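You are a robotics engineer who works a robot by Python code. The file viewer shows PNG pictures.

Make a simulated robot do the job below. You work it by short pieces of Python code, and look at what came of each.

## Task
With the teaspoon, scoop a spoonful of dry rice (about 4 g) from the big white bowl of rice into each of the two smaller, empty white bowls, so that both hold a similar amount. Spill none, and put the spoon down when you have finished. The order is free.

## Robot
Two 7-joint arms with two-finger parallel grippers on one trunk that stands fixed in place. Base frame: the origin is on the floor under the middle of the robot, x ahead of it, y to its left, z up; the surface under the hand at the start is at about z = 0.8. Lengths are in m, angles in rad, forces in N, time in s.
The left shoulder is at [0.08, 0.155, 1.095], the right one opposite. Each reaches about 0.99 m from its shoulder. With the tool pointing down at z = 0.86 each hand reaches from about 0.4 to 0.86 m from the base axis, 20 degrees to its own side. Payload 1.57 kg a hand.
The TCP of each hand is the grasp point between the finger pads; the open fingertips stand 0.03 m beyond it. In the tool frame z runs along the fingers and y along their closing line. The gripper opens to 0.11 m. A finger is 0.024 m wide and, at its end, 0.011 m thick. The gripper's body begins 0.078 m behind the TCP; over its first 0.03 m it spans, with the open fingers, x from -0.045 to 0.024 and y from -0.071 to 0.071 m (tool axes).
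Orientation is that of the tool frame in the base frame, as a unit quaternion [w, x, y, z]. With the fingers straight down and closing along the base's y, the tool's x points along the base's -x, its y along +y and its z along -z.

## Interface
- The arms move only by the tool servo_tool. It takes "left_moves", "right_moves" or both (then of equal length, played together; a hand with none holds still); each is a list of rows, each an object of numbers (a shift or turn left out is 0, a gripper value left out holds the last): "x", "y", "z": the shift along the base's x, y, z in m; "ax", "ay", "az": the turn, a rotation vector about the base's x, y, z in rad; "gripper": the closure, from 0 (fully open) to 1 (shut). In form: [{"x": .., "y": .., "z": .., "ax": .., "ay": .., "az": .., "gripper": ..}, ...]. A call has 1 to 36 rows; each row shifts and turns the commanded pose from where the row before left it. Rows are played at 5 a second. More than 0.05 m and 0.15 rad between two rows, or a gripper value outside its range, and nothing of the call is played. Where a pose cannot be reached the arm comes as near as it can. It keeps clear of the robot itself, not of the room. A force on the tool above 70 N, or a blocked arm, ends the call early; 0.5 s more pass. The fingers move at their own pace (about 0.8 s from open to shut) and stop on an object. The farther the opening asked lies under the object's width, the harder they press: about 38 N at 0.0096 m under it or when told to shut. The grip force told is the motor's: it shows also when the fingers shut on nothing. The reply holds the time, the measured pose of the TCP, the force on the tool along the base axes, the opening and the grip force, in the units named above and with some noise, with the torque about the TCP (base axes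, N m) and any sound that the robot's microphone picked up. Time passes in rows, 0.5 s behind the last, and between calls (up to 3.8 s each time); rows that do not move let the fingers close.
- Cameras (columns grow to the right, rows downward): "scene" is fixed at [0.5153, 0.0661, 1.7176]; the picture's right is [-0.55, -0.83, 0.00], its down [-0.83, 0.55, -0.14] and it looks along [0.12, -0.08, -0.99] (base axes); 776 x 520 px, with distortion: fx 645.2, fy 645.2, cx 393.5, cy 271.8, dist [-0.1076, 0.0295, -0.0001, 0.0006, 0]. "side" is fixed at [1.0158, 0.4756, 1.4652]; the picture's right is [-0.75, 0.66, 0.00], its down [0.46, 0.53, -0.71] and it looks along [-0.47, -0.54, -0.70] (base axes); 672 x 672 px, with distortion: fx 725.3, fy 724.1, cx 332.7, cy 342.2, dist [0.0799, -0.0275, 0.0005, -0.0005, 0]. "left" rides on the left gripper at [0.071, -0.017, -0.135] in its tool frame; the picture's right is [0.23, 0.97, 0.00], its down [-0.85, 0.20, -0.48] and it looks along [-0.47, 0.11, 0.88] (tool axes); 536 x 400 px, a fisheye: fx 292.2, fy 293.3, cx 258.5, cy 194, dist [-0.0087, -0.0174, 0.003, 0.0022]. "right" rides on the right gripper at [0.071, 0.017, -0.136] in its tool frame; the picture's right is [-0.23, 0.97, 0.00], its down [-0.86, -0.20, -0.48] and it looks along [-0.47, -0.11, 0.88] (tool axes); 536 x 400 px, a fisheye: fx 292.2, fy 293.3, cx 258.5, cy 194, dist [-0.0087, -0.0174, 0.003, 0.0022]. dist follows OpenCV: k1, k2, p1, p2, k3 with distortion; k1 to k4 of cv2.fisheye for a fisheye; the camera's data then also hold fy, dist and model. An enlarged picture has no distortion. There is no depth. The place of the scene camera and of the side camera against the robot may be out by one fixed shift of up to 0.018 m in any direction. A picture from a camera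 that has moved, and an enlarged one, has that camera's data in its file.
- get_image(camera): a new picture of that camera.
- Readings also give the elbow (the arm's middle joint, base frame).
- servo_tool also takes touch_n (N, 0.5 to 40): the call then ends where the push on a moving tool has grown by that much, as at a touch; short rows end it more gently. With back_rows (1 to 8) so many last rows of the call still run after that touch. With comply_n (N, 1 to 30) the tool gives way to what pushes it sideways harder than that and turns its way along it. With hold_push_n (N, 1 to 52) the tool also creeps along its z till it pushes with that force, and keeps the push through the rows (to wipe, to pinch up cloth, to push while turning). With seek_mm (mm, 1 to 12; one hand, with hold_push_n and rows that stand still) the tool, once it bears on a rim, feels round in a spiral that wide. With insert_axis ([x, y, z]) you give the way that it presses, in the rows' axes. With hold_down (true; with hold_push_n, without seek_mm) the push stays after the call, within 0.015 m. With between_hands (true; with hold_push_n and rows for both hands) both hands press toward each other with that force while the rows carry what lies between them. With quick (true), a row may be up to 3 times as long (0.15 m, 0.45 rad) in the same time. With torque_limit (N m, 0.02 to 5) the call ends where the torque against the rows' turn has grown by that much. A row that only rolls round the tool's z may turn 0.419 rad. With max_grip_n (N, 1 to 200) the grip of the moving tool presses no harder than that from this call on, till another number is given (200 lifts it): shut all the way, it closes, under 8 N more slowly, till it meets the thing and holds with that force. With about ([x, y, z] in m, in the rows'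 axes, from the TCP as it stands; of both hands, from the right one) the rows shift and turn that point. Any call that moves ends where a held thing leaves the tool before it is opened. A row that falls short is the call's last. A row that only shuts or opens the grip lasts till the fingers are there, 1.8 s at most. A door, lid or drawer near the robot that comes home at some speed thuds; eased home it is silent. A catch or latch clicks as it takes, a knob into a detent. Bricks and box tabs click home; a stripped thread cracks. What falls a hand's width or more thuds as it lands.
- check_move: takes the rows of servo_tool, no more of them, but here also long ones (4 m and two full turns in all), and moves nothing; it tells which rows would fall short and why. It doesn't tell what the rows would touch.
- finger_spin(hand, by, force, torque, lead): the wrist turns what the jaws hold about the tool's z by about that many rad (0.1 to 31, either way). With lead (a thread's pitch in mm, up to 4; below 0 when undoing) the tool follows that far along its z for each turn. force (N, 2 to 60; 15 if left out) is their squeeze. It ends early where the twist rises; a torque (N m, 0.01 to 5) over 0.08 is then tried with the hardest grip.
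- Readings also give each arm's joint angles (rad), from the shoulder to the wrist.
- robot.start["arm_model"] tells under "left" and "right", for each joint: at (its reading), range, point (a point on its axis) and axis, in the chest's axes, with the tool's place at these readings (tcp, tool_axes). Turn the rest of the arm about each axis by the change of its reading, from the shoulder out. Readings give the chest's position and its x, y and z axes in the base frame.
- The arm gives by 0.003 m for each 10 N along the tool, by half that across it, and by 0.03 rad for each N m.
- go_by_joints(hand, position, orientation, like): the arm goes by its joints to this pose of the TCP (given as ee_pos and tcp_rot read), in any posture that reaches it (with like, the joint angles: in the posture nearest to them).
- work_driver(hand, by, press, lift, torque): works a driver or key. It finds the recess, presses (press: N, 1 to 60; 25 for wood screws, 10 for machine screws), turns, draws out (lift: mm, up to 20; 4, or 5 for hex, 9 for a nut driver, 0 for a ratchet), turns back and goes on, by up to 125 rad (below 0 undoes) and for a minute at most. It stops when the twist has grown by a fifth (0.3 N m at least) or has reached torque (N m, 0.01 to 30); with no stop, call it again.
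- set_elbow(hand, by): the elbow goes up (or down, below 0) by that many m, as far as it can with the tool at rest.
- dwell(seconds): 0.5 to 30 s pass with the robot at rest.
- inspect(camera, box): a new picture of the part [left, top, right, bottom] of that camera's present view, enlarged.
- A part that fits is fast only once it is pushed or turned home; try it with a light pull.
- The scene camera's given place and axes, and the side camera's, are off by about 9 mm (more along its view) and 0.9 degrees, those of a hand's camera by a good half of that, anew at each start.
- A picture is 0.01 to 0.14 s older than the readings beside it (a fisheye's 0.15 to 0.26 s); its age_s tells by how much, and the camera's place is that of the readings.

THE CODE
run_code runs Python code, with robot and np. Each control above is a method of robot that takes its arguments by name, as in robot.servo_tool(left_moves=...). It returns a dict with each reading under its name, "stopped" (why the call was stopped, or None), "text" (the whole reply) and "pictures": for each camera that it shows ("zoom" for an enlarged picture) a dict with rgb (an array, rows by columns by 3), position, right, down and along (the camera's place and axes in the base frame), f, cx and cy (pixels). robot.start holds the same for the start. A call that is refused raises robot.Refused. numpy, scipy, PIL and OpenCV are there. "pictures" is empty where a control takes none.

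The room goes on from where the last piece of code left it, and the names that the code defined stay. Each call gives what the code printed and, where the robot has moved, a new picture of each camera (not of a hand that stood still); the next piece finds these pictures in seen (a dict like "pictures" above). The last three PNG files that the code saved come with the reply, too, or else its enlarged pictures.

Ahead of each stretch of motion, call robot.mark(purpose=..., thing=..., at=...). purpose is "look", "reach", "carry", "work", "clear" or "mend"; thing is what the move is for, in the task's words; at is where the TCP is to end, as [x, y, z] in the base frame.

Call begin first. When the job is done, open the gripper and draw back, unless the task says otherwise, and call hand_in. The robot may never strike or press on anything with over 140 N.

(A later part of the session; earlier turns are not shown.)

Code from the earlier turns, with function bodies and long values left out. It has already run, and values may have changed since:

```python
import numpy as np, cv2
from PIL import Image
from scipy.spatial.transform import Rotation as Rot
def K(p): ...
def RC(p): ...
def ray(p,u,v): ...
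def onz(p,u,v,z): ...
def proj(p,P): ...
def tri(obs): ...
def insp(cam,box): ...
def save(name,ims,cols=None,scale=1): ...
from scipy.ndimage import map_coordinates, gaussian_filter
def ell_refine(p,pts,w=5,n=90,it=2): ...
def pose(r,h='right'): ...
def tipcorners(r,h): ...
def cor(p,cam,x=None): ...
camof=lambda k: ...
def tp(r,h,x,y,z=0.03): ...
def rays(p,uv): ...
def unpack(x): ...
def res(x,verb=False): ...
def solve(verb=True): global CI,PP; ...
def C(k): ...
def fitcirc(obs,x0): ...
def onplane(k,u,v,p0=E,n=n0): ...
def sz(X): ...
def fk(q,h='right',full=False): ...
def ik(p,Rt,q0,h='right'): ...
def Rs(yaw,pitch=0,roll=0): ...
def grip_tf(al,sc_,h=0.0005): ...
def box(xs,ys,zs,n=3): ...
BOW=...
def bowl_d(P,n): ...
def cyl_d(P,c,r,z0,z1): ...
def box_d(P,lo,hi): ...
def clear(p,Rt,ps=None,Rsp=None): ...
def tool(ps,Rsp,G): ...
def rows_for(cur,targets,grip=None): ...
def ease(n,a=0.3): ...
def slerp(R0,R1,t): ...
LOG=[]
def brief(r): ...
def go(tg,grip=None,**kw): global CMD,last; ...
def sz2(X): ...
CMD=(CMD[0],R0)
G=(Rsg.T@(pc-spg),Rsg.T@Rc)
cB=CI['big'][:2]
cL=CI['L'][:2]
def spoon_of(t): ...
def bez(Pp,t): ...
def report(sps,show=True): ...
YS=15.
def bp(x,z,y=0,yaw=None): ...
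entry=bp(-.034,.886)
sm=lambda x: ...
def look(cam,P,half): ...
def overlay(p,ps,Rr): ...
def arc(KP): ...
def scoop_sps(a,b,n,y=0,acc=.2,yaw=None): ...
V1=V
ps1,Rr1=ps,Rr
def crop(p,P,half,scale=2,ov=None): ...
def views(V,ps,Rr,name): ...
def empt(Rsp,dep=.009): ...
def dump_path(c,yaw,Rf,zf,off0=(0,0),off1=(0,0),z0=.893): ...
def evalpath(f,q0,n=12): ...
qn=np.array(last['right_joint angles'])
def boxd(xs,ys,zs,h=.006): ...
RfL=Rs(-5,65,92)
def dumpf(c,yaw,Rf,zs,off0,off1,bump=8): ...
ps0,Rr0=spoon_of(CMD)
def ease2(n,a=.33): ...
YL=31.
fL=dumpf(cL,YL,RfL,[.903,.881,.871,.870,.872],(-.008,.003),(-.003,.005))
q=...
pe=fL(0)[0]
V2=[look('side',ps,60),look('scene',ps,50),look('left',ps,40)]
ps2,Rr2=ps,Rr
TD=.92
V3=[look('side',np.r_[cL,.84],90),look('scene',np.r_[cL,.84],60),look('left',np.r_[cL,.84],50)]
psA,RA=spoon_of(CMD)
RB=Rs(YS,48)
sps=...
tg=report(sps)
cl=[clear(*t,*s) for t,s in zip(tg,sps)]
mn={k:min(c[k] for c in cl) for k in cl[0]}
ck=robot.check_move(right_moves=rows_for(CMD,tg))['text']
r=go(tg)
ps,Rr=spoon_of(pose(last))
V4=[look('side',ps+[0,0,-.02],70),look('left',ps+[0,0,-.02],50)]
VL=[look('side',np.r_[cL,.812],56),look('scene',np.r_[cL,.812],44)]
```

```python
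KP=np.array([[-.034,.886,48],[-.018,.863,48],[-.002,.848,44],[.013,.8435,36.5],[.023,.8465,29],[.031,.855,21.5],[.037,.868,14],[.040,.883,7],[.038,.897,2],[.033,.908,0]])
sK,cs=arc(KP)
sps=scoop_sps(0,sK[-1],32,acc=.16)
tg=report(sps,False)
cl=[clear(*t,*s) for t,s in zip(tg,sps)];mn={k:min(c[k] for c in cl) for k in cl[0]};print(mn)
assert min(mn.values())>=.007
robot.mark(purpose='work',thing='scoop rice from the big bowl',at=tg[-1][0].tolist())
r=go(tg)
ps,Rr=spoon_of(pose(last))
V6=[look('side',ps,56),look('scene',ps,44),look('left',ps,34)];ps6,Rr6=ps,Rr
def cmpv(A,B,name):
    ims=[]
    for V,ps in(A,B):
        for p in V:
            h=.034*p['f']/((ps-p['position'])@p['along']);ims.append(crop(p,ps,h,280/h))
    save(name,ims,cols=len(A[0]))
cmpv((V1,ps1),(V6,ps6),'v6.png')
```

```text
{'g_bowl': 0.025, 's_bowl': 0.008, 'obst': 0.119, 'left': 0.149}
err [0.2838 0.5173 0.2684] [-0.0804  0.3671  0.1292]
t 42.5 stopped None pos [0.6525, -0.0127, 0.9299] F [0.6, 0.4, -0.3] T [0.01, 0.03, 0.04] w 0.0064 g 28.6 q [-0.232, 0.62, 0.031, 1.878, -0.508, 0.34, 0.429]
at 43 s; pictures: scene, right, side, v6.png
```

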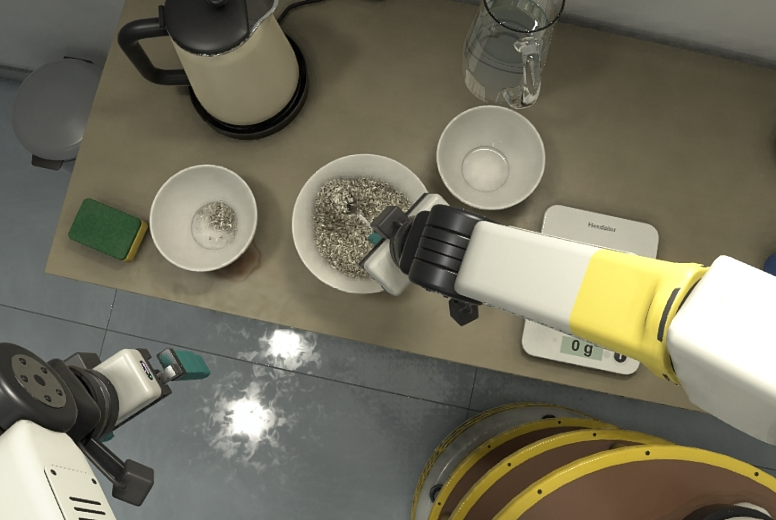

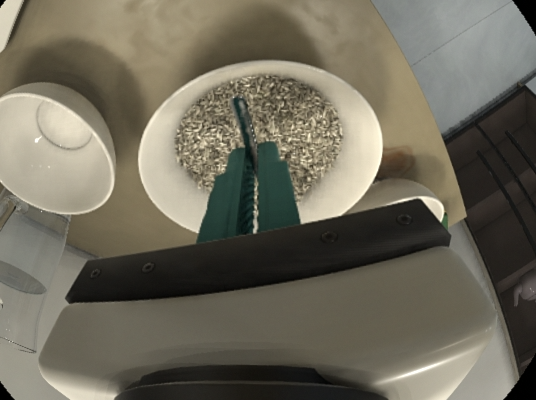

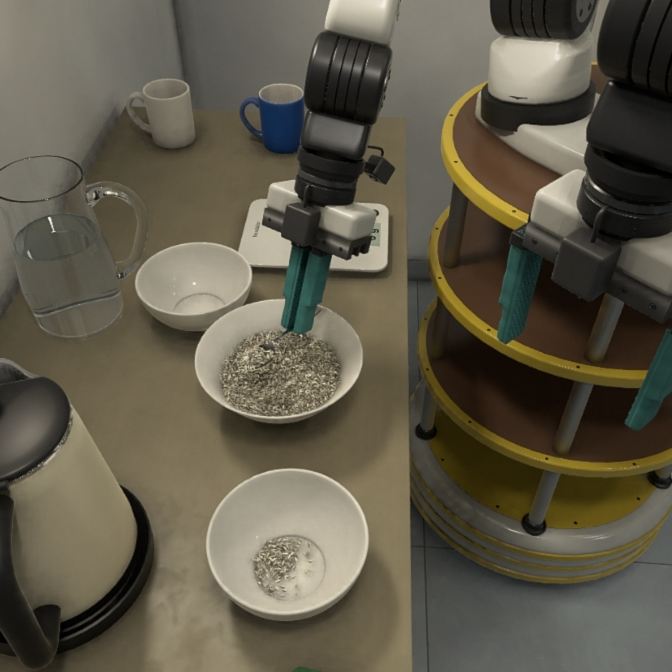

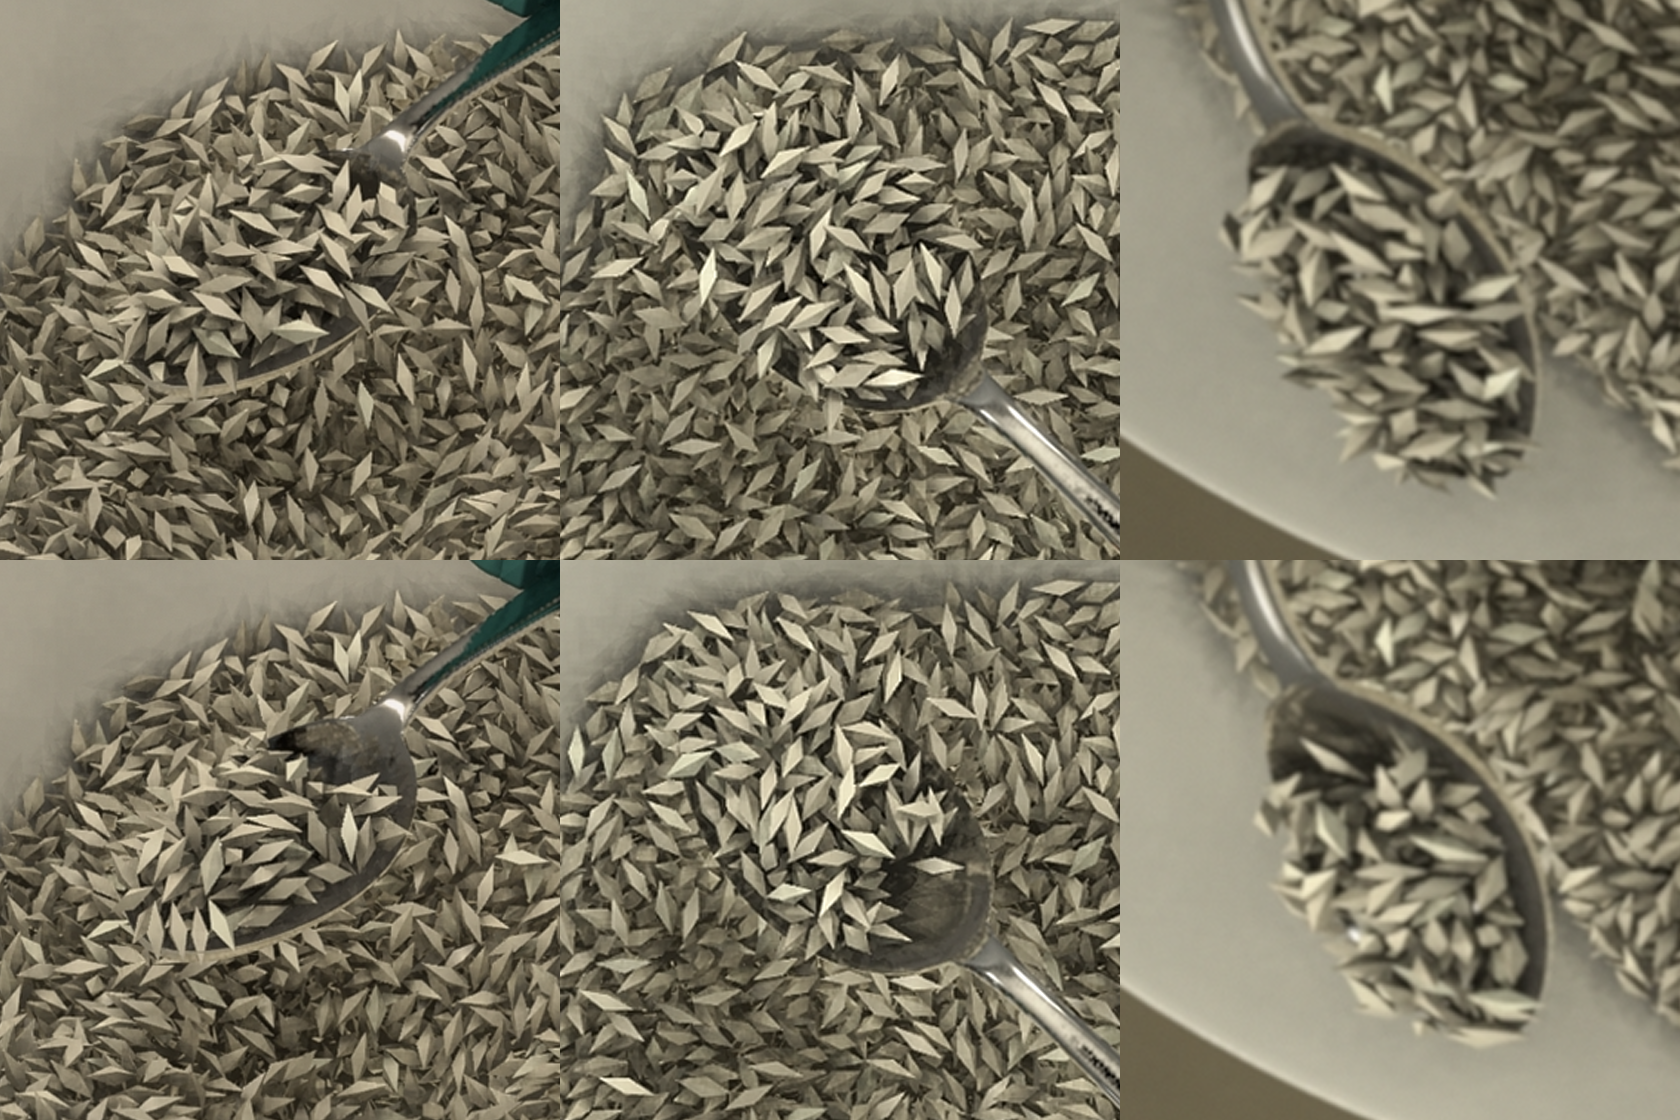

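```python
def sweep(V,origin,Rr,xs,ys,hs,win):
    X,Y=np.meshgrid(xs,ys);gs=[p['rgb'].astype(np.float32).mean(2) for p in V];sc_=[]
    for h in hs:
        P=origin+np.c_[X.ravel(),Y.ravel(),np.full(X.size,h)]@Rr.T;W=[]
        for p,g in zip(V,gs):
            uv=proj(p,P).astype(np.float32);w=cv2.remap(g,uv[:,0].reshape(X.shape),uv[:,1].reshape(X.shape),cv2.INTER_LINEAR)
            w=gaussian_filter(w,1.0);w=w-gaussian_filter(w,win);W.append(w/np.sqrt(gaussian_filter(w*w,win)+4))
        sc_.append(np.mean([gaussian_filter(W[i]*W[j],win) for i in range(len(W)) for j in range(i)],0))
    sc_=np.array(sc_);return hs[sc_.argmax(0)],sc_.max(0),sc_
xs=np.arange(-.028,.0281,.00025);ys=np.arange(-.018,.0181,.00025);hs=np.arange(-.012,.0121,.0004)
def colr(H,lo,hi,s=3):
    im=cv2.applyColorMap((np.clip((H-lo)/(hi-lo),0,1)*255).astype(np.uint8),cv2.COLORMAP_JET)[::-1,:,::-1]
    return cv2.resize(np.ascontiguousarray(im),None,fx=s,fy=s,interpolation=cv2.INTER_NEAREST)
def loadmap(V,ps,Rr):
    H,c,_=sweep(V,ps,Rr,xs,ys,hs,11)
    print(np.round(H[24:121:16,24:201:16]*1000,0).astype(int)[::-1],c[40:105,40:185].mean());return H,c
H1,c1=loadmap(V1[:2],ps1,Rr1);H6,c6=loadmap(V6[:2],ps6,Rr6)
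H1b,_=loadmap([V1[1],V1[2]],ps1,Rr1);H6b,_=loadmap([V6[1],V6[2]],ps6,Rr6)
c3=np.r_[cB,.856]
VB=[look('scene',c3,62),look('side',c3,72),look('left',c3,60),look('right',c3,100)]
xb=np.arange(-.07,.0701,.0005)
HB,cb,_=sweep([VB[0],VB[1],VB[2]],c3,Rs(YS),xb,xb,np.arange(-.016,.0161,.0005),9)
print(np.round(HB[20:261:20,20:261:20]*1000).astype(int)[::-1])
save('h.png',[colr(H1,-.008,.008),colr(H6,-.008,.008),colr(HB,-.012,.012,2)])
```

```text
[[  8   8   5   5  -3   5   6   6   7   8   5   5]
 [  7  -9   5  11   9  11   9   6   7   7   8   7]
 [  7   5   5  11  11   3   3  11   5  12   8   6]
 [  8   4   5  11  12   3  12  12  -7   5  -1   5]
 [ 11   4   5  11  11   3  12  12  11  11  11 -11]
 [ 12  12   6  -8   3   3  -6   0   6   5  11 -11]
 [  0   0   5  -6   3   4   9   0   7   4  11 -11]] 0.36453342
[[  4   0   4   6   6   6   0   1  10   2   3   8]
 [ -8   2   3   3   8   8   1  10  10  10   7   6]
 [  5   2   3   3  -5  -5  10  10  10   6   6   7]
 [-12   2   3  -2   8  -5  -7  10  10  10   7   7]
 [ -9 -10  -4   6   7  -5  -8  10   8   8   7   7]
 [ -9 -10  -4  -4  -5  -5   9   8   8   8   7   7]
 [ -8  -9  -9  -4  -4  -5   5   8   8   7 -10  -6]] 0.36203673
[[  6   6   2   6   6   0   0   5   5   6  12  -7]
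 [  6   6   5   6  -4   0   8   6   5   5  12   6]
 [ 11   4   4  10  10  10   8   8  10  10  10   7]
 [  1   4   4  10  10  10   8   8 -12  10   9   7]
 [ -1   2   3   3   2   2   8   8 -12 -12   2   2]
 [ -1   0   2   6   2   2 -11 -10 -12 -12 -11   2]
 [ -6  -1  -4 -10 -10   2 -11 -12 -12  -3 -10   2]] 0.3596503
[[  2   0   0   0   3  -2  -2   0  -5   0   0 -10]
 [  1   1   0  -1   4   6   7   8   8   8   6   6]
 [  1   1   9  -2   4   7   8   8   8   8   5   5]
 [  1   0  -2  -2   6   7   8   8   8   8   6   5]
 [  0  -1  -2  -2  -2   7   8   7   8   8   7   5]
 [ -6  -6  -2  -2   1   1   7   7 -12   8   7   0]
 [ -6  -5  -2  -2 -12 -12 -12   3   3  -8 -12 -12]] 0.38133508
[[ 12   9   1   1   0   1   0   0   0   5  10  14  16]
 [ 12   1   1   0   0   0   0   0   0   0  -2  -2  10]
 [  1   1  13  14   0   0   0   0   0   0   0   3 -13]
 [  1   2   1   0  -1   0   0   0   0   0   2   5   5]
 [  2   2  16  -8   0   0  -1  -4   0  -1   3   5   8]
 [  1 -10   1   1  -4  -5 -12  -7 -11  -9   2   3  11]
 [ -4  11   0   1  -3  -2   9 -16 -11 -10  -2  -2   3]
 [ -3 -16   7   6  -4  -4  12  -4  -8   5   9  10   3]
 [ -4  16   6  -1   2  -2  11  -1  -4  -7   5   5   9]
 [  9  -9 -10  14   5   5   4  -2  -1   1   3   7   5]
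 [-16   7  -3 -13 -11 -10 -16  -1  -2   0   2  -1   2]
 [ 10  -4  -4 -11 -11 -12 -12 -16   0  -1   8   8   5]
 [  7  -4  10   2   1   0   0   0   0   0   7 -11 -12]]
at 43 s; pictures: none, as the robot has not moved
```

```python
hsB=np.arange(-.016,.0161,.0005)
maps=[]
for pair in((0,3),(0,1),(0,2),(1,2)):
    H_,c_,s_=sweep([VB[i] for i in pair],c3,Rs(YS),xb,xb,hsB,8)
    im=colr(H_,-.012,.012,2);m=cv2.resize((c_[::-1]>.5).astype(np.uint8),None,fx=2,fy=2,interpolation=cv2.INTER_NEAREST);im[m==0]=0
    maps.append(im)
save('h2.png',maps,cols=4);save('h3.png',VB,cols=2,scale=.9)
```

```text
at 43 s; pictures: h3.png
```

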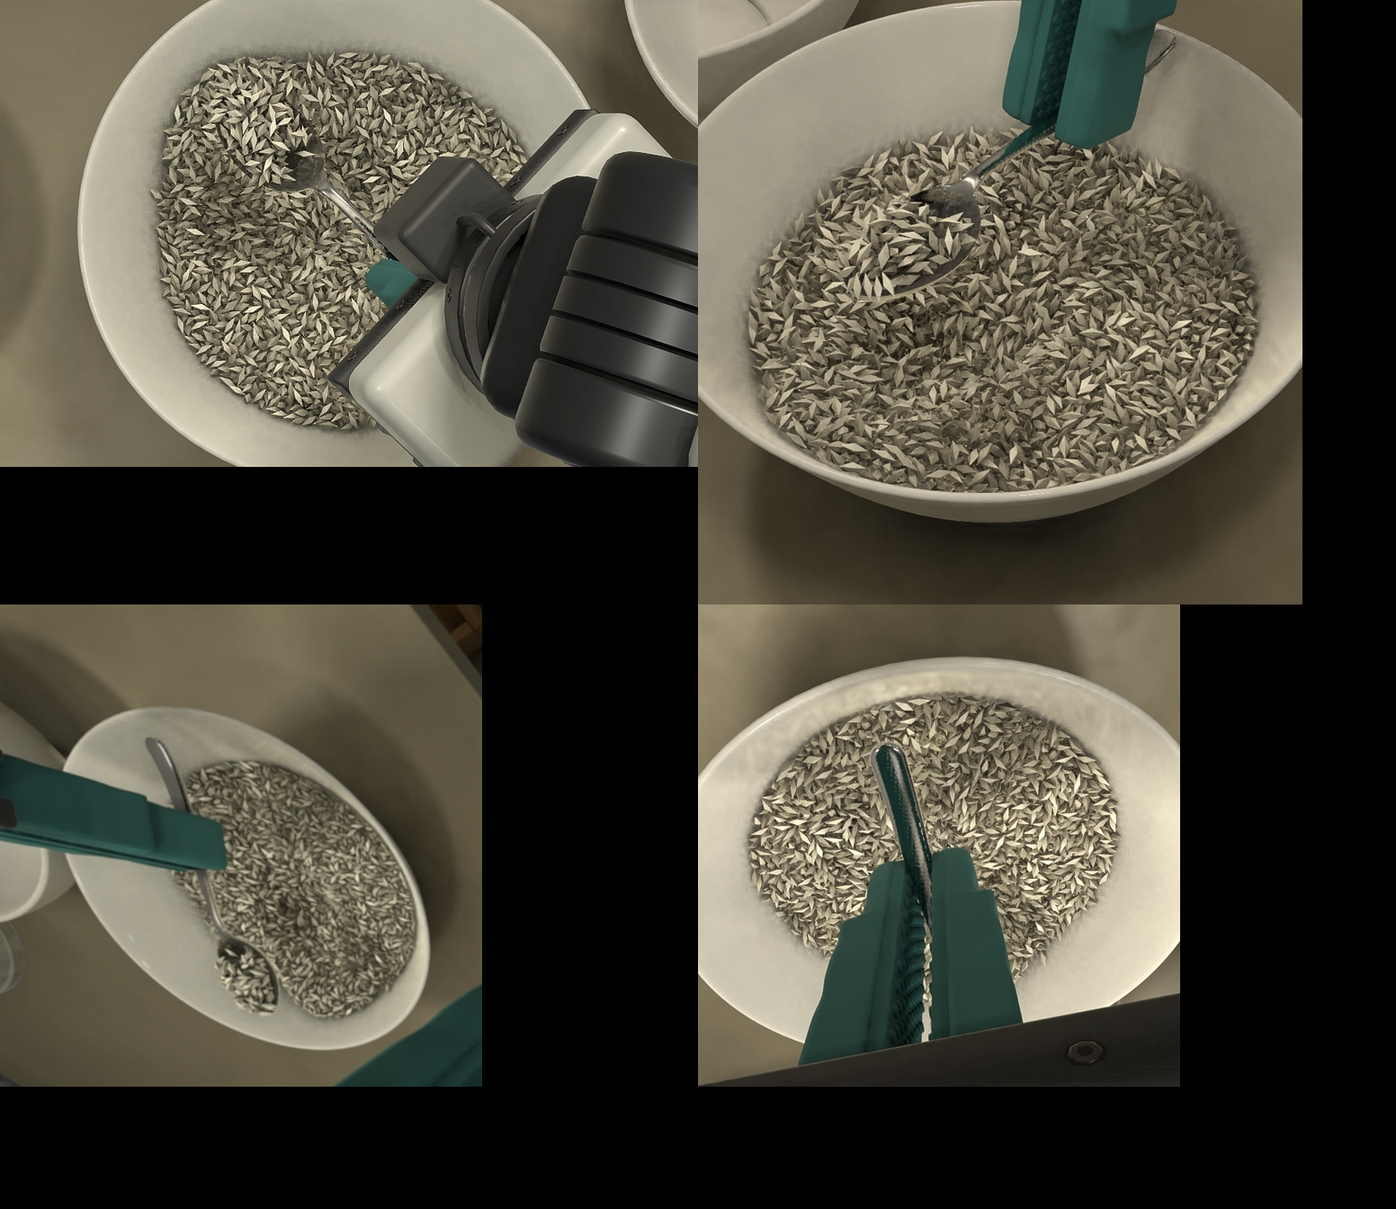

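View /workdir/runs/start0/h2.png

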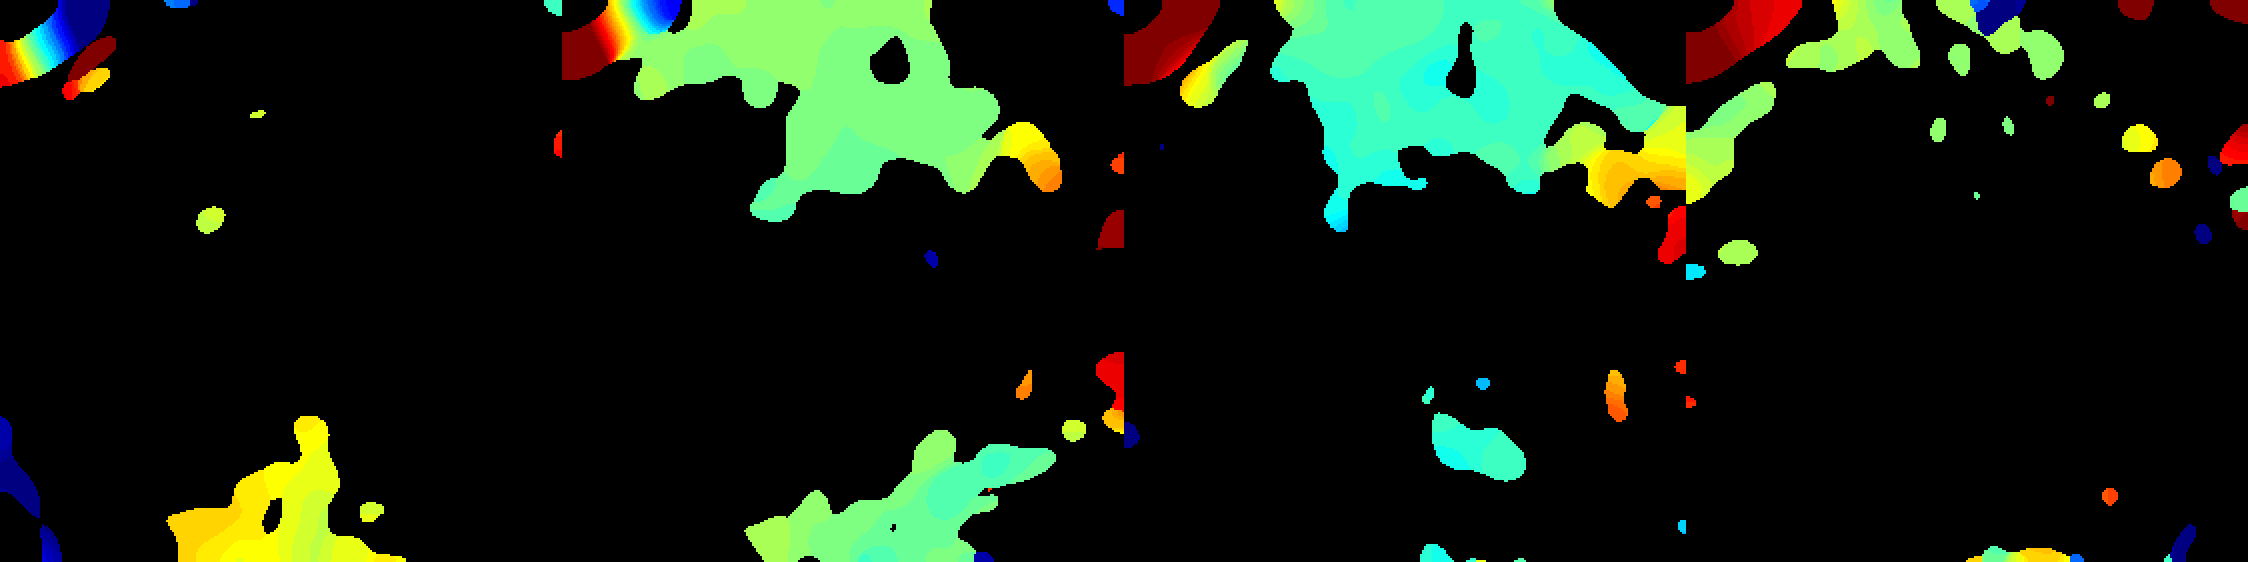

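```python
Y2=55.;OY=.011
KP=np.array([[-.026,.876,42],[-.016,.862,43],[-.002,.850,42],[.012,.845,36],[.022,.8475,28.5],[.030,.856,21],[.036,.868,14],[.039,.883,7],[.037,.897,2],[.032,.908,0]])
sK,cs=arc(KP)
psA,RA=spoon_of(CMD)
e1=bp(-.026,.876,OY,Y2);dirn=bp(-.016,.862,OY,Y2)-e1;dirn/=np.linalg.norm(dirn)
part1=[(bez([psA,psA+[-.02,-.005,.002],e1-dirn*.022,e1],t),Rs(YS+(Y2-YS)*sm(t),42*sm(t))) for t in np.linspace(0,1,200)]
part2=[]
for s in np.linspace(0,sK[4],200)[1:]:
    x,z,pt=cs(s);part2.append((bp(x,z,OY,Y2),Rs(Y2,pt)))
def retime(path,n,w=.05,acc=.15):
    d=[np.hypot(np.linalg.norm(a[0]-b[0]),w*Rot.from_matrix(a[1]@b[1].T).magnitude()) for a,b in zip(path,path[1:])]
    s=np.r_[0,np.cumsum(d)];out=[]
    for t in ease(n,acc):
        u=np.interp(t*s[-1],s,np.arange(len(s)));i=min(int(u),len(path)-2);f=u-i
        out.append((path[i][0]*(1-f)+path[i+1][0]*f,slerp(path[i][1],path[i+1][1],f)))
    return out
sps=retime(part1+part2,28)
tg=report(sps)
cl=[clear(*t,*s) for t,s in zip(tg,sps)];mn={k:min(c[k] for c in cl) for k in cl[0]};print(mn)
assert min(mn.values())>=.007
ck=robot.check_move(right_moves=rows_for(CMD,tg))['text'];print(ck);assert 'every row' in ck
robot.mark(purpose='mend',thing='top up the short spoonful of rice in the big bowl',at=tg[-1][0].tolist())
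r=go(tg)
ps,Rr=spoon_of(pose(last))
V7=[look('side',ps+[0,0,.02],60),look('left',ps+[0,0,.02],40)]
save('v7.png',[overlay(v,ps,Rr) for v in V7])
```

```text
[0.7258 0.0063 0.9081] tilt 0 d 0.001 a 0.001 {'g_bowl': 0.043, 's_bowl': 0.013, 'obst': 0.185, 'left': 0.164} [-0.23  0.62  0.03  1.88 -0.51  0.34  0.43] 
[0.7235 0.0056 0.9082] tilt 0 d 0.002 a 0.006 {'g_bowl': 0.041, 's_bowl': 0.013, 'obst': 0.184, 'left': 0.165} [-0.23  0.62  0.04  1.88 -0.51  0.34  0.42] 
[0.7199 0.0043 0.9081] tilt 1 d 0.004 a 0.022 {'g_bowl': 0.039, 's_bowl': 0.014, 'obst': 0.183, 'left': 0.167} [-0.2   0.61  0.06  1.88 -0.5   0.36  0.39] 
[0.7152 0.0024 0.9076] tilt 3 d 0.005 a 0.044 {'g_bowl': 0.036, 's_bowl': 0.017, 'obst': 0.181, 'left': 0.17} [-0.16  0.61  0.11  1.86 -0.49  0.41  0.33] 
[0.71   0.     0.9067] tilt 6 d 0.006 a 0.063 {'g_bowl': 0.032, 's_bowl': 0.02, 'obst': 0.178, 'left': 0.174} [-0.11  0.62  0.16  1.84 -0.47  0.49  0.25] 
[ 0.7051 -0.0024  0.9056] tilt 9 d 0.006 a 0.071 {'g_bowl': 0.03, 's_bowl': 0.024, 'obst': 0.174, 'left': 0.178} [-0.06  0.63  0.21  1.8  -0.45  0.57  0.17] 
[ 0.7004 -0.0048  0.9042] tilt 12 d 0.006 a 0.076 {'g_bowl': 0.029, 's_bowl': 0.027, 'obst': 0.17, 'left': 0.181} [-0.03  0.64  0.25  1.75 -0.43  0.66  0.09] 
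[ 0.6959 -0.0071  0.9026] tilt 15 d 0.005 a 0.079 {'g_bowl': 0.029, 's_bowl': 0.03, 'obst': 0.165, 'left': 0.183} [-0.02  0.66  0.27  1.7  -0.43  0.76  0.02] 
[ 0.6915 -0.0094  0.9009] tilt 18 d 0.005 a 0.082 {'g_bowl': 0.031, 's_bowl': 0.033, 'obst': 0.16, 'left': 0.185} [-0.01  0.68  0.29  1.65 -0.43  0.85 -0.04] 
[ 0.6873 -0.0117  0.8989] tilt 22 d 0.004 a 0.084 {'g_bowl': 0.033, 's_bowl': 0.035, 'obst': 0.156, 'left': 0.186} [-0.01  0.71  0.3   1.59 -0.44  0.94 -0.1 ] 
[ 0.6833 -0.0138  0.8967] tilt 25 d 0.004 a 0.086 {'g_bowl': 0.035, 's_bowl': 0.036, 'obst': 0.154, 'left': 0.183} [-0.02  0.74  0.3   1.54 -0.45  1.03 -0.16] 
[ 0.6795 -0.0157  0.8942] tilt 29 d 0.003 a 0.088 {'g_bowl': 0.037, 's_bowl': 0.037, 'obst': 0.153, 'left': 0.177} [-0.04  0.77  0.3   1.48 -0.47  1.12 -0.21] 
[ 0.6759 -0.0175  0.8913] tilt 33 d 0.002 a 0.089 {'g_bowl': 0.037, 's_bowl': 0.037, 'obst': 0.155, 'left': 0.164} [-0.06  0.81  0.3   1.42 -0.49  1.21 -0.26] 
[ 0.6727 -0.0188  0.8877] tilt 36 d 0.002 a 0.088 {'g_bowl': 0.037, 's_bowl': 0.036, 'obst': 0.158, 'left': 0.15} [-0.09  0.84  0.29  1.37 -0.52  1.28 -0.3 ] 
[ 0.6704 -0.0193  0.8831] tilt 40 d 0.003 a 0.082 {'g_bowl': 0.035, 's_bowl': 0.035, 'obst': 0.149, 'left': 0.134} [-0.11  0.88  0.28  1.31 -0.55  1.35 -0.34] 
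[ 0.6703 -0.0178  0.8773] tilt 42 d 0.006 a 0.049 {'g_bowl': 0.032, 's_bowl': 0.032, 'obst': 0.141, 'left': 0.123} [-0.13  0.91  0.28  1.28 -0.57  1.38 -0.37] 
[ 0.6723 -0.0148  0.8718] tilt 42 d 0.007 a 0.007 {'g_bowl': 0.029, 's_bowl': 0.03, 'obst': 0.137, 'left': 0.118} [-0.14  0.93  0.27  1.26 -0.57  1.39 -0.36] 
[ 0.6745 -0.0117  0.8663] tilt 43 d 0.007 a 0.007 {'g_bowl': 0.025, 's_bowl': 0.028, 'obst': 0.132, 'left': 0.114} [-0.15  0.95  0.27  1.24 -0.58  1.4  -0.36] 
[ 0.6769 -0.0083  0.8612] tilt 43 d 0.007 a 0.005 {'g_bowl': 0.022, 's_bowl': 0.026, 'obst': 0.128, 'left': 0.109} [-0.16  0.97  0.27  1.22 -0.58  1.4  -0.36] 
[ 0.6796 -0.0044  0.8565] tilt 43 d 0.007 a 0.001 {'g_bowl': 0.021, 's_bowl': 0.024, 'obst': 0.124, 'left': 0.106} [-0.16  0.99  0.27  1.2  -0.58  1.41 -0.36] 
[ 0.6825 -0.0002  0.8523] tilt 43 d 0.006 a 0.008 {'g_bowl': 0.021, 's_bowl': 0.023, 'obst': 0.121, 'left': 0.104} [-0.16  1.    0.27  1.19 -0.58  1.4  -0.36] 
[0.6857 0.0043 0.8488] tilt 41 d 0.006 a 0.021 {'g_bowl': 0.021, 's_bowl': 0.021, 'obst': 0.12, 'left': 0.105} [-0.16  1.    0.27  1.19 -0.58  1.38 -0.35] 
[0.689  0.0091 0.8462] tilt 39 d 0.005 a 0.038 {'g_bowl': 0.022, 's_bowl': 0.017, 'obst': 0.122, 'left': 0.109} [-0.15  0.99  0.28  1.22 -0.57  1.33 -0.35] 
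[0.6924 0.0139 0.845 ] tilt 36 d 0.004 a 0.055 {'g_bowl': 0.021, 's_bowl': 0.013, 'obst': 0.125, 'left': 0.119} [-0.12  0.97  0.3   1.26 -0.57  1.26 -0.35] 
[0.6951 0.0178 0.8454] tilt 33 d 0.003 a 0.056 {'g_bowl': 0.021, 's_bowl': 0.011, 'obst': 0.13, 'left': 0.13} [-0.1   0.95  0.31  1.31 -0.56  1.19 -0.35] 
[0.6969 0.0204 0.8463] tilt 30 d 0.002 a 0.043 {'g_bowl': 0.021, 's_bowl': 0.009, 'obst': 0.135, 'left': 0.139} [-0.08  0.93  0.32  1.35 -0.56  1.14 -0.35] 
[0.698  0.0218 0.8472] tilt 29 d 0.001 a 0.026 {'g_bowl': 0.021, 's_bowl': 0.008, 'obst': 0.137, 'left': 0.145} [-0.07  0.92  0.33  1.37 -0.55  1.1  -0.35] 
[0.6983 0.0223 0.8475] tilt 28 d 0.000 a 0.008 {'g_bowl': 0.021, 's_bowl': 0.008, 'obst': 0.138, 'left': 0.147} [-0.06  0.91  0.33  1.38 -0.55  1.09 -0.35] 
{'g_bowl': 0.021, 's_bowl': 0.008, 'obst': 0.12, 'left': 0.104}
every row is in reach
err [ 0.9283 -0.0872 -0.6063] [-0.0048  0.1952 -0.1939]
t 48.3 stopped None pos [0.6662, -0.0246, 0.9026] F [-0.1, -0.6, -0.3] T [-0.03, 0.01, -0.02] w 0.0065 g 28.5 q [-0.061, 0.908, 0.335, 1.386, -0.555, 1.093, -0.339]
at 49 s; pictures: scene, right, side, v7.png
```

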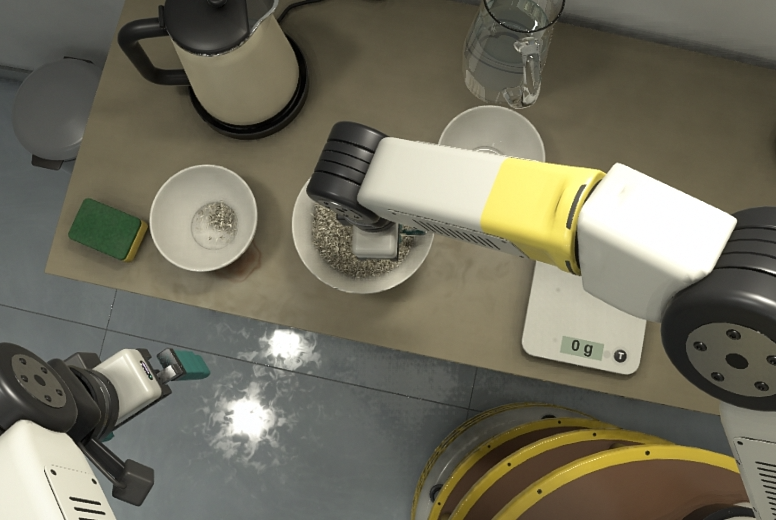

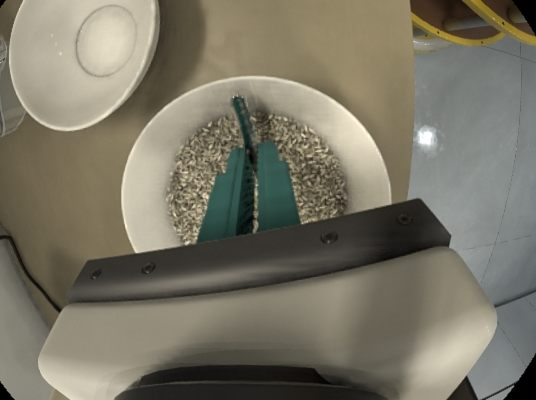

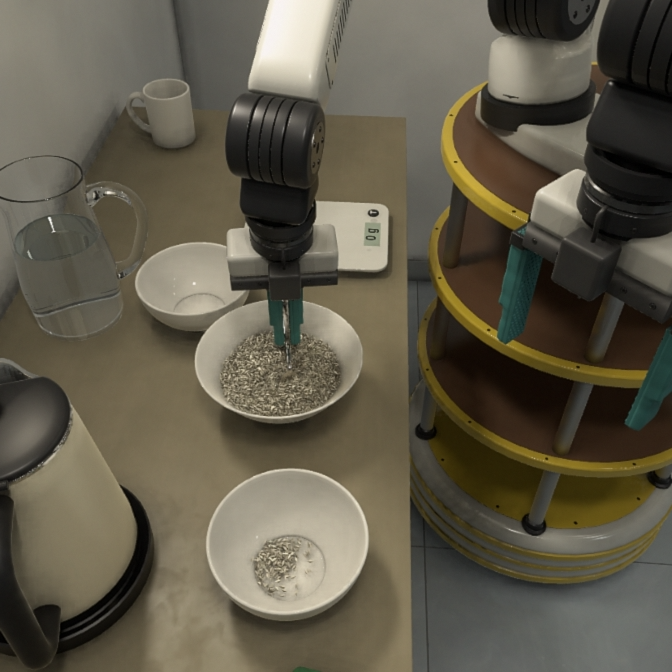

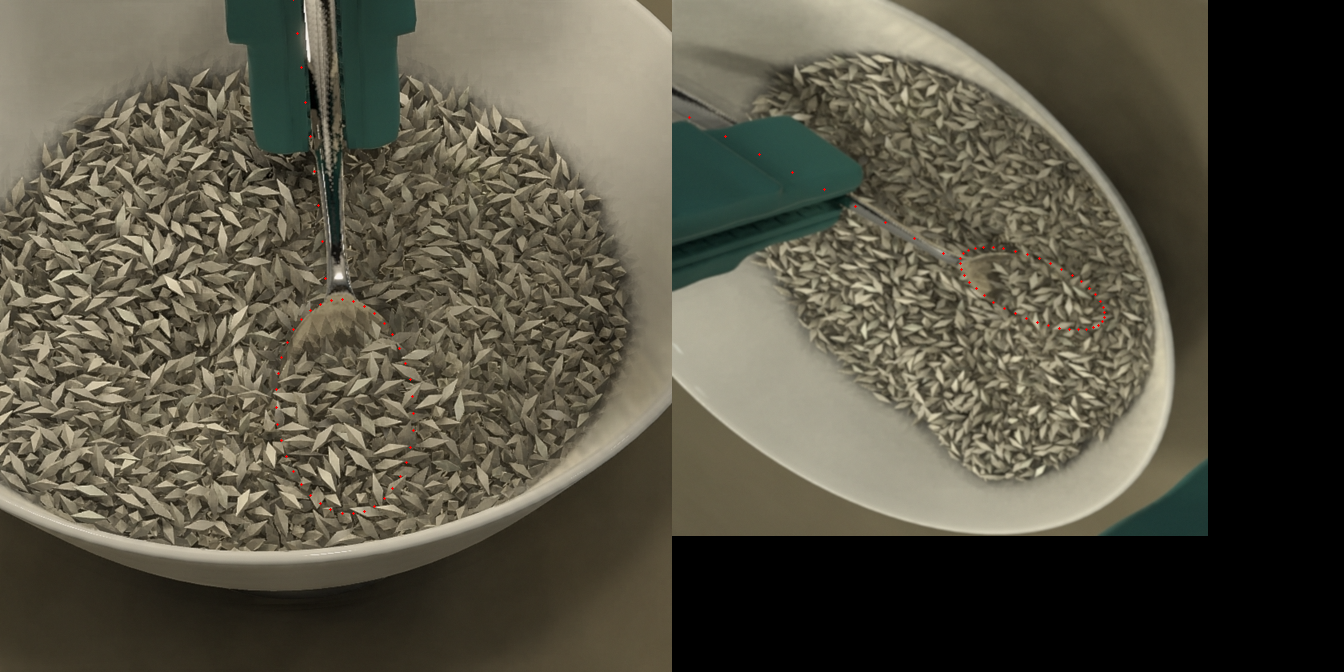

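```python
p=cor(LOG[0]['pictures']['right'],'right');im=cv2.resize(p['rgb'][130:270,320:520],None,fx=6,fy=6,interpolation=cv2.INTER_CUBIC)
for r_,z in BOW['big'][1][1:]:
    P=np.array([[cB[0]+(r_+.003)*np.cos(t),cB[1]+(r_+.003)*np.sin(t),z-.002] for t in np.linspace(0,2*np.pi,150)])
    for q in (proj(p,P)-[320,130]+.5)*6-.5: cv2.circle(im,(int(q[0]),int(q[1])),1,(255,0,0),-1)
Image.fromarray(im).save('w.png')
```

```text
Traceback (most recent call last):
  File "code33", line 2, in <module>
    p=cor(LOG[0]['pictures']['right'],'right');im=cv2.resize(p['rgb'][130:270,320:520],None,fx=6,fy=6,interpolation=cv2.INTER_CUBIC)
          ~~~~~~~~~~~~~~~~~~^^^^^^^^^
KeyError: 'right'
at 49 s; pictures: none, as the robot has not moved
```

```python
import os
print([list(l['pictures']) for l in LOG[:2]],sorted(os.listdir('.'))[:60])
p=V7[0];o=p['position'];dh=cB-o[:2];D=np.linalg.norm(dh);dh/=D
for name,(u,v) in(('rim',(285,556)),('wall',(285,591)),('foot',(285,603))):
    oo,d=rays(p,(u,v));d=d[0]
    print(name,[(z,round(float(np.linalg.norm((oo+d*(z-oo[2])/d[2])[:2]-cB)),4)) for z in(.884,.856,.845,.835,.825,.815,.80)])
```

```text
[[], []] ['.link', '.mark', '.new', '.shown', 'a.png', 'a1.png', 'b.png', 'c.png', 'h.png', 'h2.png', 'h3.png', 'now.json', 'pics', 'printed.txt', 'v1.png', 'v2.png', 'v3.png', 'v4.png', 'v5.png', 'v6.png', 'v7.png']
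rim [(0.884, 0.0925), (0.856, 0.0689), (0.845, 0.0596), (0.835, 0.0512), (0.825, 0.0428), (0.815, 0.0344), (0.8, 0.0219)]
wall [(0.884, 0.1009), (0.856, 0.0777), (0.845, 0.0686), (0.835, 0.0603), (0.825, 0.052), (0.815, 0.0438), (0.8, 0.0314)]
foot [(0.884, 0.1037), (0.856, 0.0806), (0.845, 0.0716), (0.835, 0.0634), (0.825, 0.0551), (0.815, 0.0469), (0.8, 0.0347)]
at 49 s; pictures: none, as the robot has not moved
```

```python
KP=np.array([[.022,.8475,28.5],[.0268,.8465,27.3],[.0325,.854,21.5],[.037,.868,14],[.039,.883,7],[.037,.897,2],[.032,.908,0]])
sK,cs=arc(KP)
sps=scoop_sps(0,sK[-1],18,y=OY,acc=.25,yaw=Y2)
tg=report(sps,False)
cl=[clear(*t,*s) for t,s in zip(tg,sps)];mn={k:min(c[k] for c in cl) for k in cl[0]};print(mn,[c['s_bowl'] for c in cl])
assert min(mn.values())>=.005
robot.mark(purpose='work',thing='lift the spoonful out of the rice',at=tg[-1][0].tolist())
r=go(tg)
ps,Rr=spoon_of(pose(last))
V8=[look('side',ps,56),look('scene',ps,44),look('left',ps,34)];ps8,Rr8=ps,Rr
cmpv((V2[:2]+V1[2:],ps2),(V8,ps8),'v8.png')
def topview(p,ps,Rr,h=.002):
    X,Y=np.meshgrid(np.arange(-.03,.03,.0001),np.arange(.02,-.02,-.0001))
    uv=proj(p,ps+np.c_[X.ravel(),Y.ravel(),np.full(X.size,h)]@Rr.T).astype(np.float32)
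    return cv2.remap(p['rgb'],uv[:,0].reshape(X.shape),uv[:,1].reshape(X.shape),cv2.INTER_CUBIC)
save('v9.png',[topview(V2[0],ps2,Rr2),topview(V2[1],ps2,Rr2),topview(V1[2],ps1,Rr1)]+[topview(v,ps8,Rr8) for v in V8],cols=3)
```

```text
{'g_bowl': 0.022, 's_bowl': 0.004, 'obst': 0.135, 'left': 0.147} [0.008, 0.006, 0.004, 0.004, 0.005, 0.007, 0.008, 0.009, 0.009, 0.009, 0.01, 0.01, 0.01, 0.011, 0.011, 0.012, 0.012, 0.012]
Traceback (most recent call last):
  File "code35", line 7, in <module>
    assert min(mn.values())>=.005
           ^^^^^^^^^^^^^^^^^^^^^^
AssertionError
at 49 s; pictures: none, as the robot has not moved
```

```python
BOW['big']=(cB,np.array([[0,.808],[.028,.81],[.0465,.826],[.055,.836],[.0628,.846],[.0702,.8563],[.092,.885]]))
KP=np.array([[.022,.8475,28.5],[.0262,.8468,27.5],[.032,.8545,21.5],[.037,.868,14],[.039,.883,7],[.037,.897,2],[.032,.908,0]])
sK,cs=arc(KP)
sps=scoop_sps(0,sK[-1],18,y=OY,acc=.25,yaw=Y2)
tg=report(sps,False)
cl=[clear(*t,*s) for t,s in zip(tg,sps)];mn={k:min(c[k] for c in cl) for k in cl[0]};print(mn,[c['s_bowl'] for c in cl])
assert min(mn.values())>=.005
robot.mark(purpose='work',thing='lift the spoonful out of the rice',at=tg[-1][0].tolist())
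r=go(tg)
ps,Rr=spoon_of(pose(last))
V8=[look('side',ps,56),look('scene',ps,44),look('left',ps,34)];ps8,Rr8=ps,Rr
def topview(p,ps,Rr,h=.002):
    X,Y=np.meshgrid(np.arange(-.03,.03,.0001),np.arange(.02,-.02,-.0001))
    uv=proj(p,ps+np.c_[X.ravel(),Y.ravel(),np.full(X.size,h)]@Rr.T).astype(np.float32)
    return cv2.remap(p['rgb'],uv[:,0].reshape(X.shape),uv[:,1].reshape(X.shape),cv2.INTER_CUBIC)
save('v9.png',[topview(V2[0],ps2,Rr2),topview(V2[1],ps2,Rr2),topview(V1[2],ps1,Rr1)]+[topview(v,ps8,Rr8) for v in V8],cols=3)
```

```text
{'g_bowl': 0.022, 's_bowl': 0.005, 'obst': 0.135, 'left': 0.147} [0.009, 0.007, 0.005, 0.005, 0.007, 0.008, 0.008, 0.009, 0.009, 0.01, 0.01, 0.01, 0.011, 0.011, 0.011, 0.012, 0.012, 0.013]
err [-1.9416 -0.9895 -0.3316] [ 0.0654  0.1461 -0.2953]
t 53.0 stopped None pos [0.6578, -0.0334, 0.9293] F [0.4, 0.0, -0.1] T [0.0, 0.05, 0.03] w 0.0064 g 28.6 q [0.278, 0.717, 0.541, 1.77, -0.445, 0.524, -0.497]
at 53 s; pictures: scene, right, side, v9.png
```

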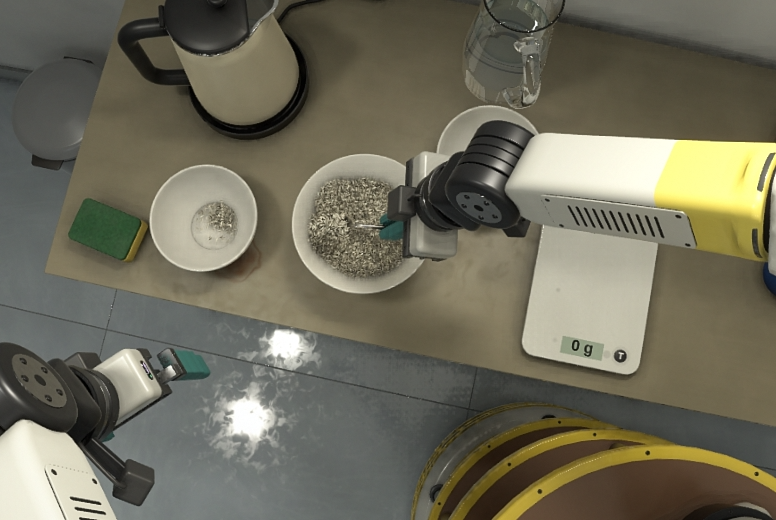

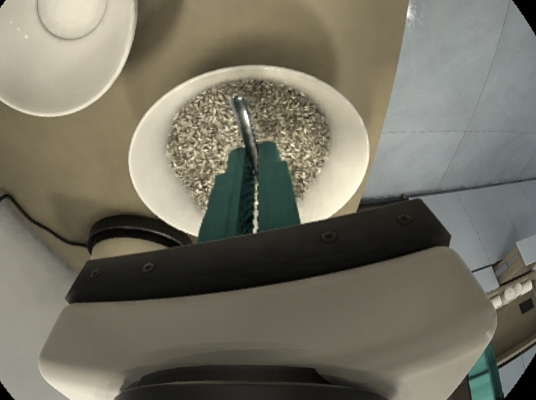

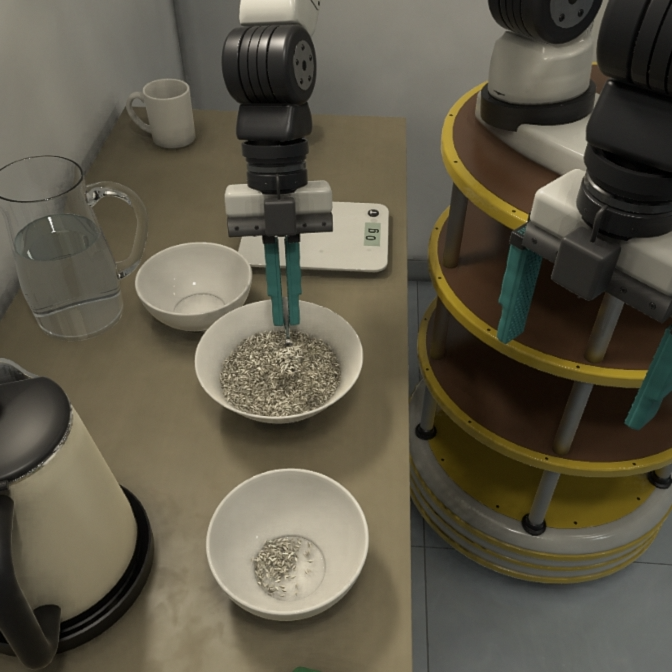

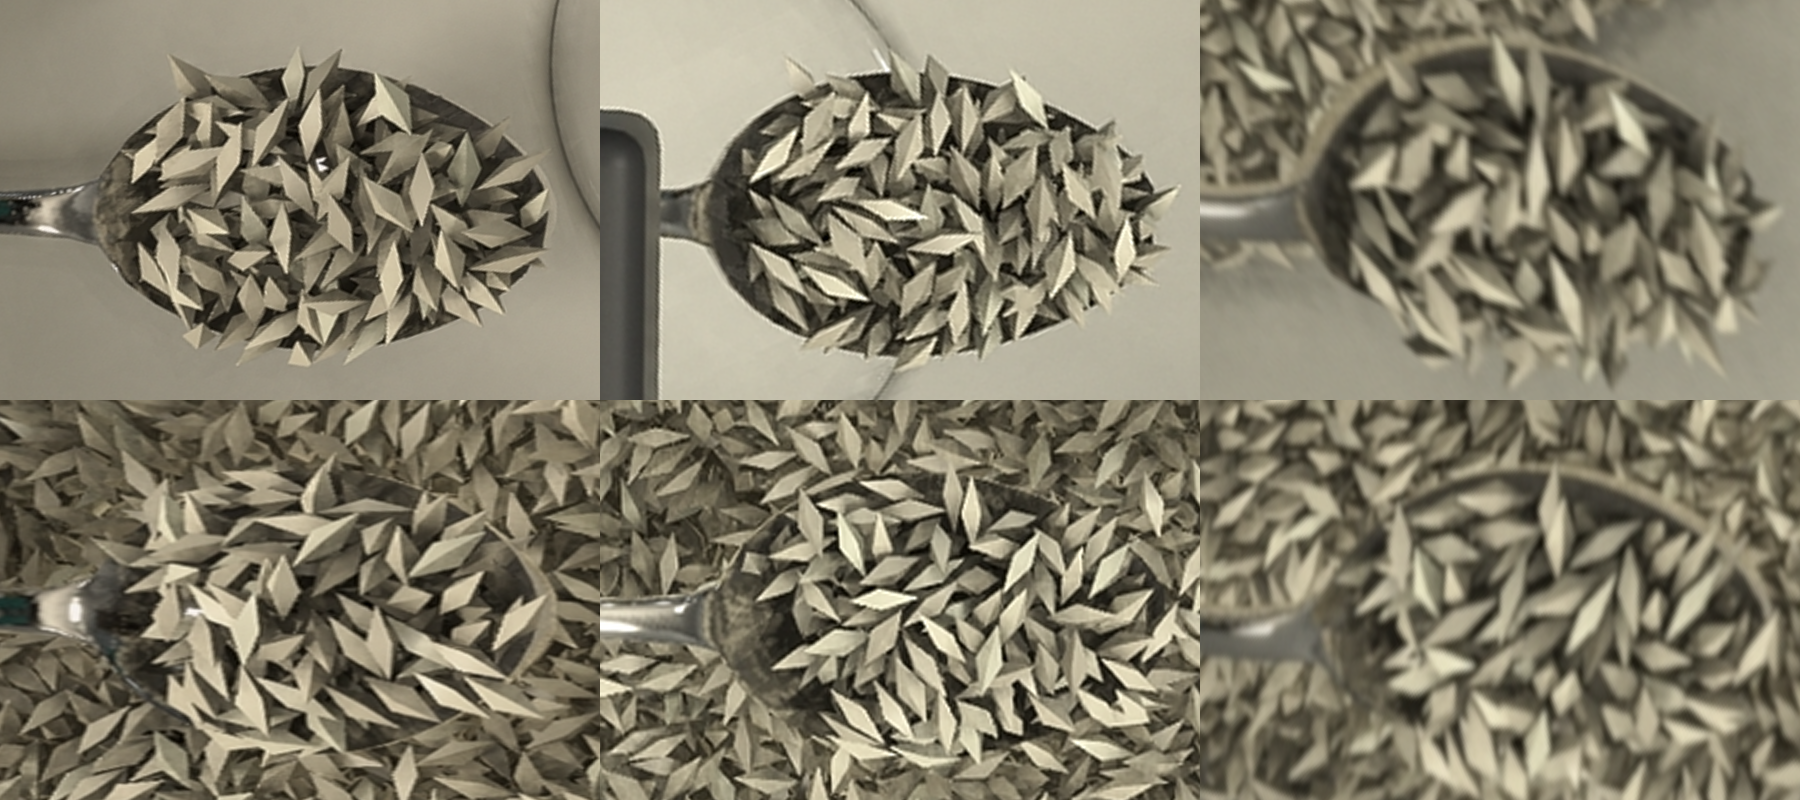

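```python
def shifted(p,ps,Rr,dx,dy):
    q=dict(p);q['position']=p['position']-Rr@np.array([dx,dy,0]);return q
def gridview(p,ps,Rr,h=0):
    im=topview(p,ps,Rr,h).copy()
    for x in(75,300,525):cv2.line(im,(x,0),(x,399),(255,0,0),1)
    for y in(60,200,340):cv2.line(im,(0,y),(599,y),(255,0,0),1)
    return im
save('g.png',[gridview(V2[0],ps2,Rr2),gridview(V2[1],ps2,Rr2),gridview(V8[0],ps8,Rr8),gridview(V8[1],ps8,Rr8)],cols=2,scale=1.3)
xs=np.arange(-.028,.0281,.00025);ys=np.arange(-.018,.0181,.00025)
def bestpair(V,ps,Rr):
    best=None
    a=ps-V[0]['position'];b=ps-V[1]['position'];a=Rr.T@a;b=Rr.T@b
    e=a[:2]/a[2]-b[:2]/b[2];e/=np.linalg.norm(e);n=np.array([-e[1],e[0]])
    for o in np.arange(-.002,.00201,.0005):
        H,c,s=sweep([V[0],shifted(V[1],ps,Rr,*(o*n))],ps,Rr,xs,ys,np.arange(-.008,.0141,.0004),9)
        m=c[40:105,50:175].mean()
        if best is None or m>best[0]:best=(m,o,H,c)
    return best
for V,ps,Rr in((V2,ps2,Rr2),(V8,ps8,Rr8),(V6,ps6,Rr6)):
    m,o,H,c=bestpair(V,ps,Rr);print(m,o)
    print(np.where(c>.35,np.round(H*1000),-99)[24:121:12,24:201:12].astype(int)[::-1])
```

```text
0.39186275 -0.0005
[[-99 -99 -99 -99 -99  -3   3   4   4   4   4 -99 -99 -99 -99]
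 [-99 -99 -99 -99  -6  -4  -4  -3  12   4   4   6 -99   2   2]
 [-99 -99   4   4  -7  -4  -3  10  10   8 -99 -99 -99   2 -99]
 [-99 -99   4   4   9  10  10  10  10  10 -99 -99  12  11 -99]
 [ -6 -99 -99 -99   9 -99  11  10  10  11   5 -99   7 -99   9]
 [-99 -99   2 -99 -99 -99 -99  10  11  11   6 -99  10  10  10]
 [ -8   2   2 -99  12   8   9  10 -99 -99 -99   9  10  10  10]
 [ -8   2   2   2 -99   8   8   7   7 -99  12  12 -99 -99 -99]
 [-99 -99 -99   2   2   2  -6  -7   5   5  -2  -2   4 -99 -99]]
0.33420312 0.0
[[ -5  -4 -99  -6 -99 -99 -99   6 -99  12  11   7 -99 -99 -99]
 [ -5 -99 -99 -99   7   7  10  10 -99  11  11   7   7 -99 -99]
 [-99 -99 -99 -99 -99   7  10  10 -99 -99  12  12   2 -99   9]
 [-99 -99 -99   4 -99 -99 -99  12 -99 -99 -99  -3   2   9   9]
 [ -7 -99 -99   8 -99 -99 -99  13 -99 -99 -99 -99 -99   9   8]
 [ -7 -99 -99   8   8   9 -99 -99  13   2 -99  -6 -99   8   8]
 [  9 -99 -99 -99 -99   8 -99 -99  13  13 -99  11 -99   7   7]
 [-99 -99 -99 -99 -99   8 -99 -99  11  13 -99  12   7   7   6]
 [-99 -99 -99 -99 -99 -99  -4   6  11 -99  12  12  12   6   6]]
0.3883687 0.0
[[-99 -99 -99   4   6   6 -99   0   0 -99 -99 -99 -99 -99 -99]
 [-99 -99   2   3   3 -99   8   8 -99 -99   6  10  10 -99 -99]
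 [-99   1   2   3   3 -99   8   9  10   1  10   6   6   6   6]
 [-99 -99 -99   3   3  -2  -5   9  10  10  10  10   0   7   7]
 [-99 -99 -99 -99 -99   7   8 -99  -7  10   1  10   9   7   7]
 [-99 -99 -99 -99   6   7  -5  -4  -8 -99 -99 -99   8   7   7]
 [-99 -99 -99   0   0 -99  -5  -4 -99 -99 -99 -99   8   8   7]
 [-99 -99 -99 -99  -4  -4  -5 -99 -99   8   8 -99   7   7   7]
 [-99 -99 -99 -99 -99  -4 -99 -99 -99   5   8 -99 -99 -99 -99]]
at 53 s; pictures: g.png
```

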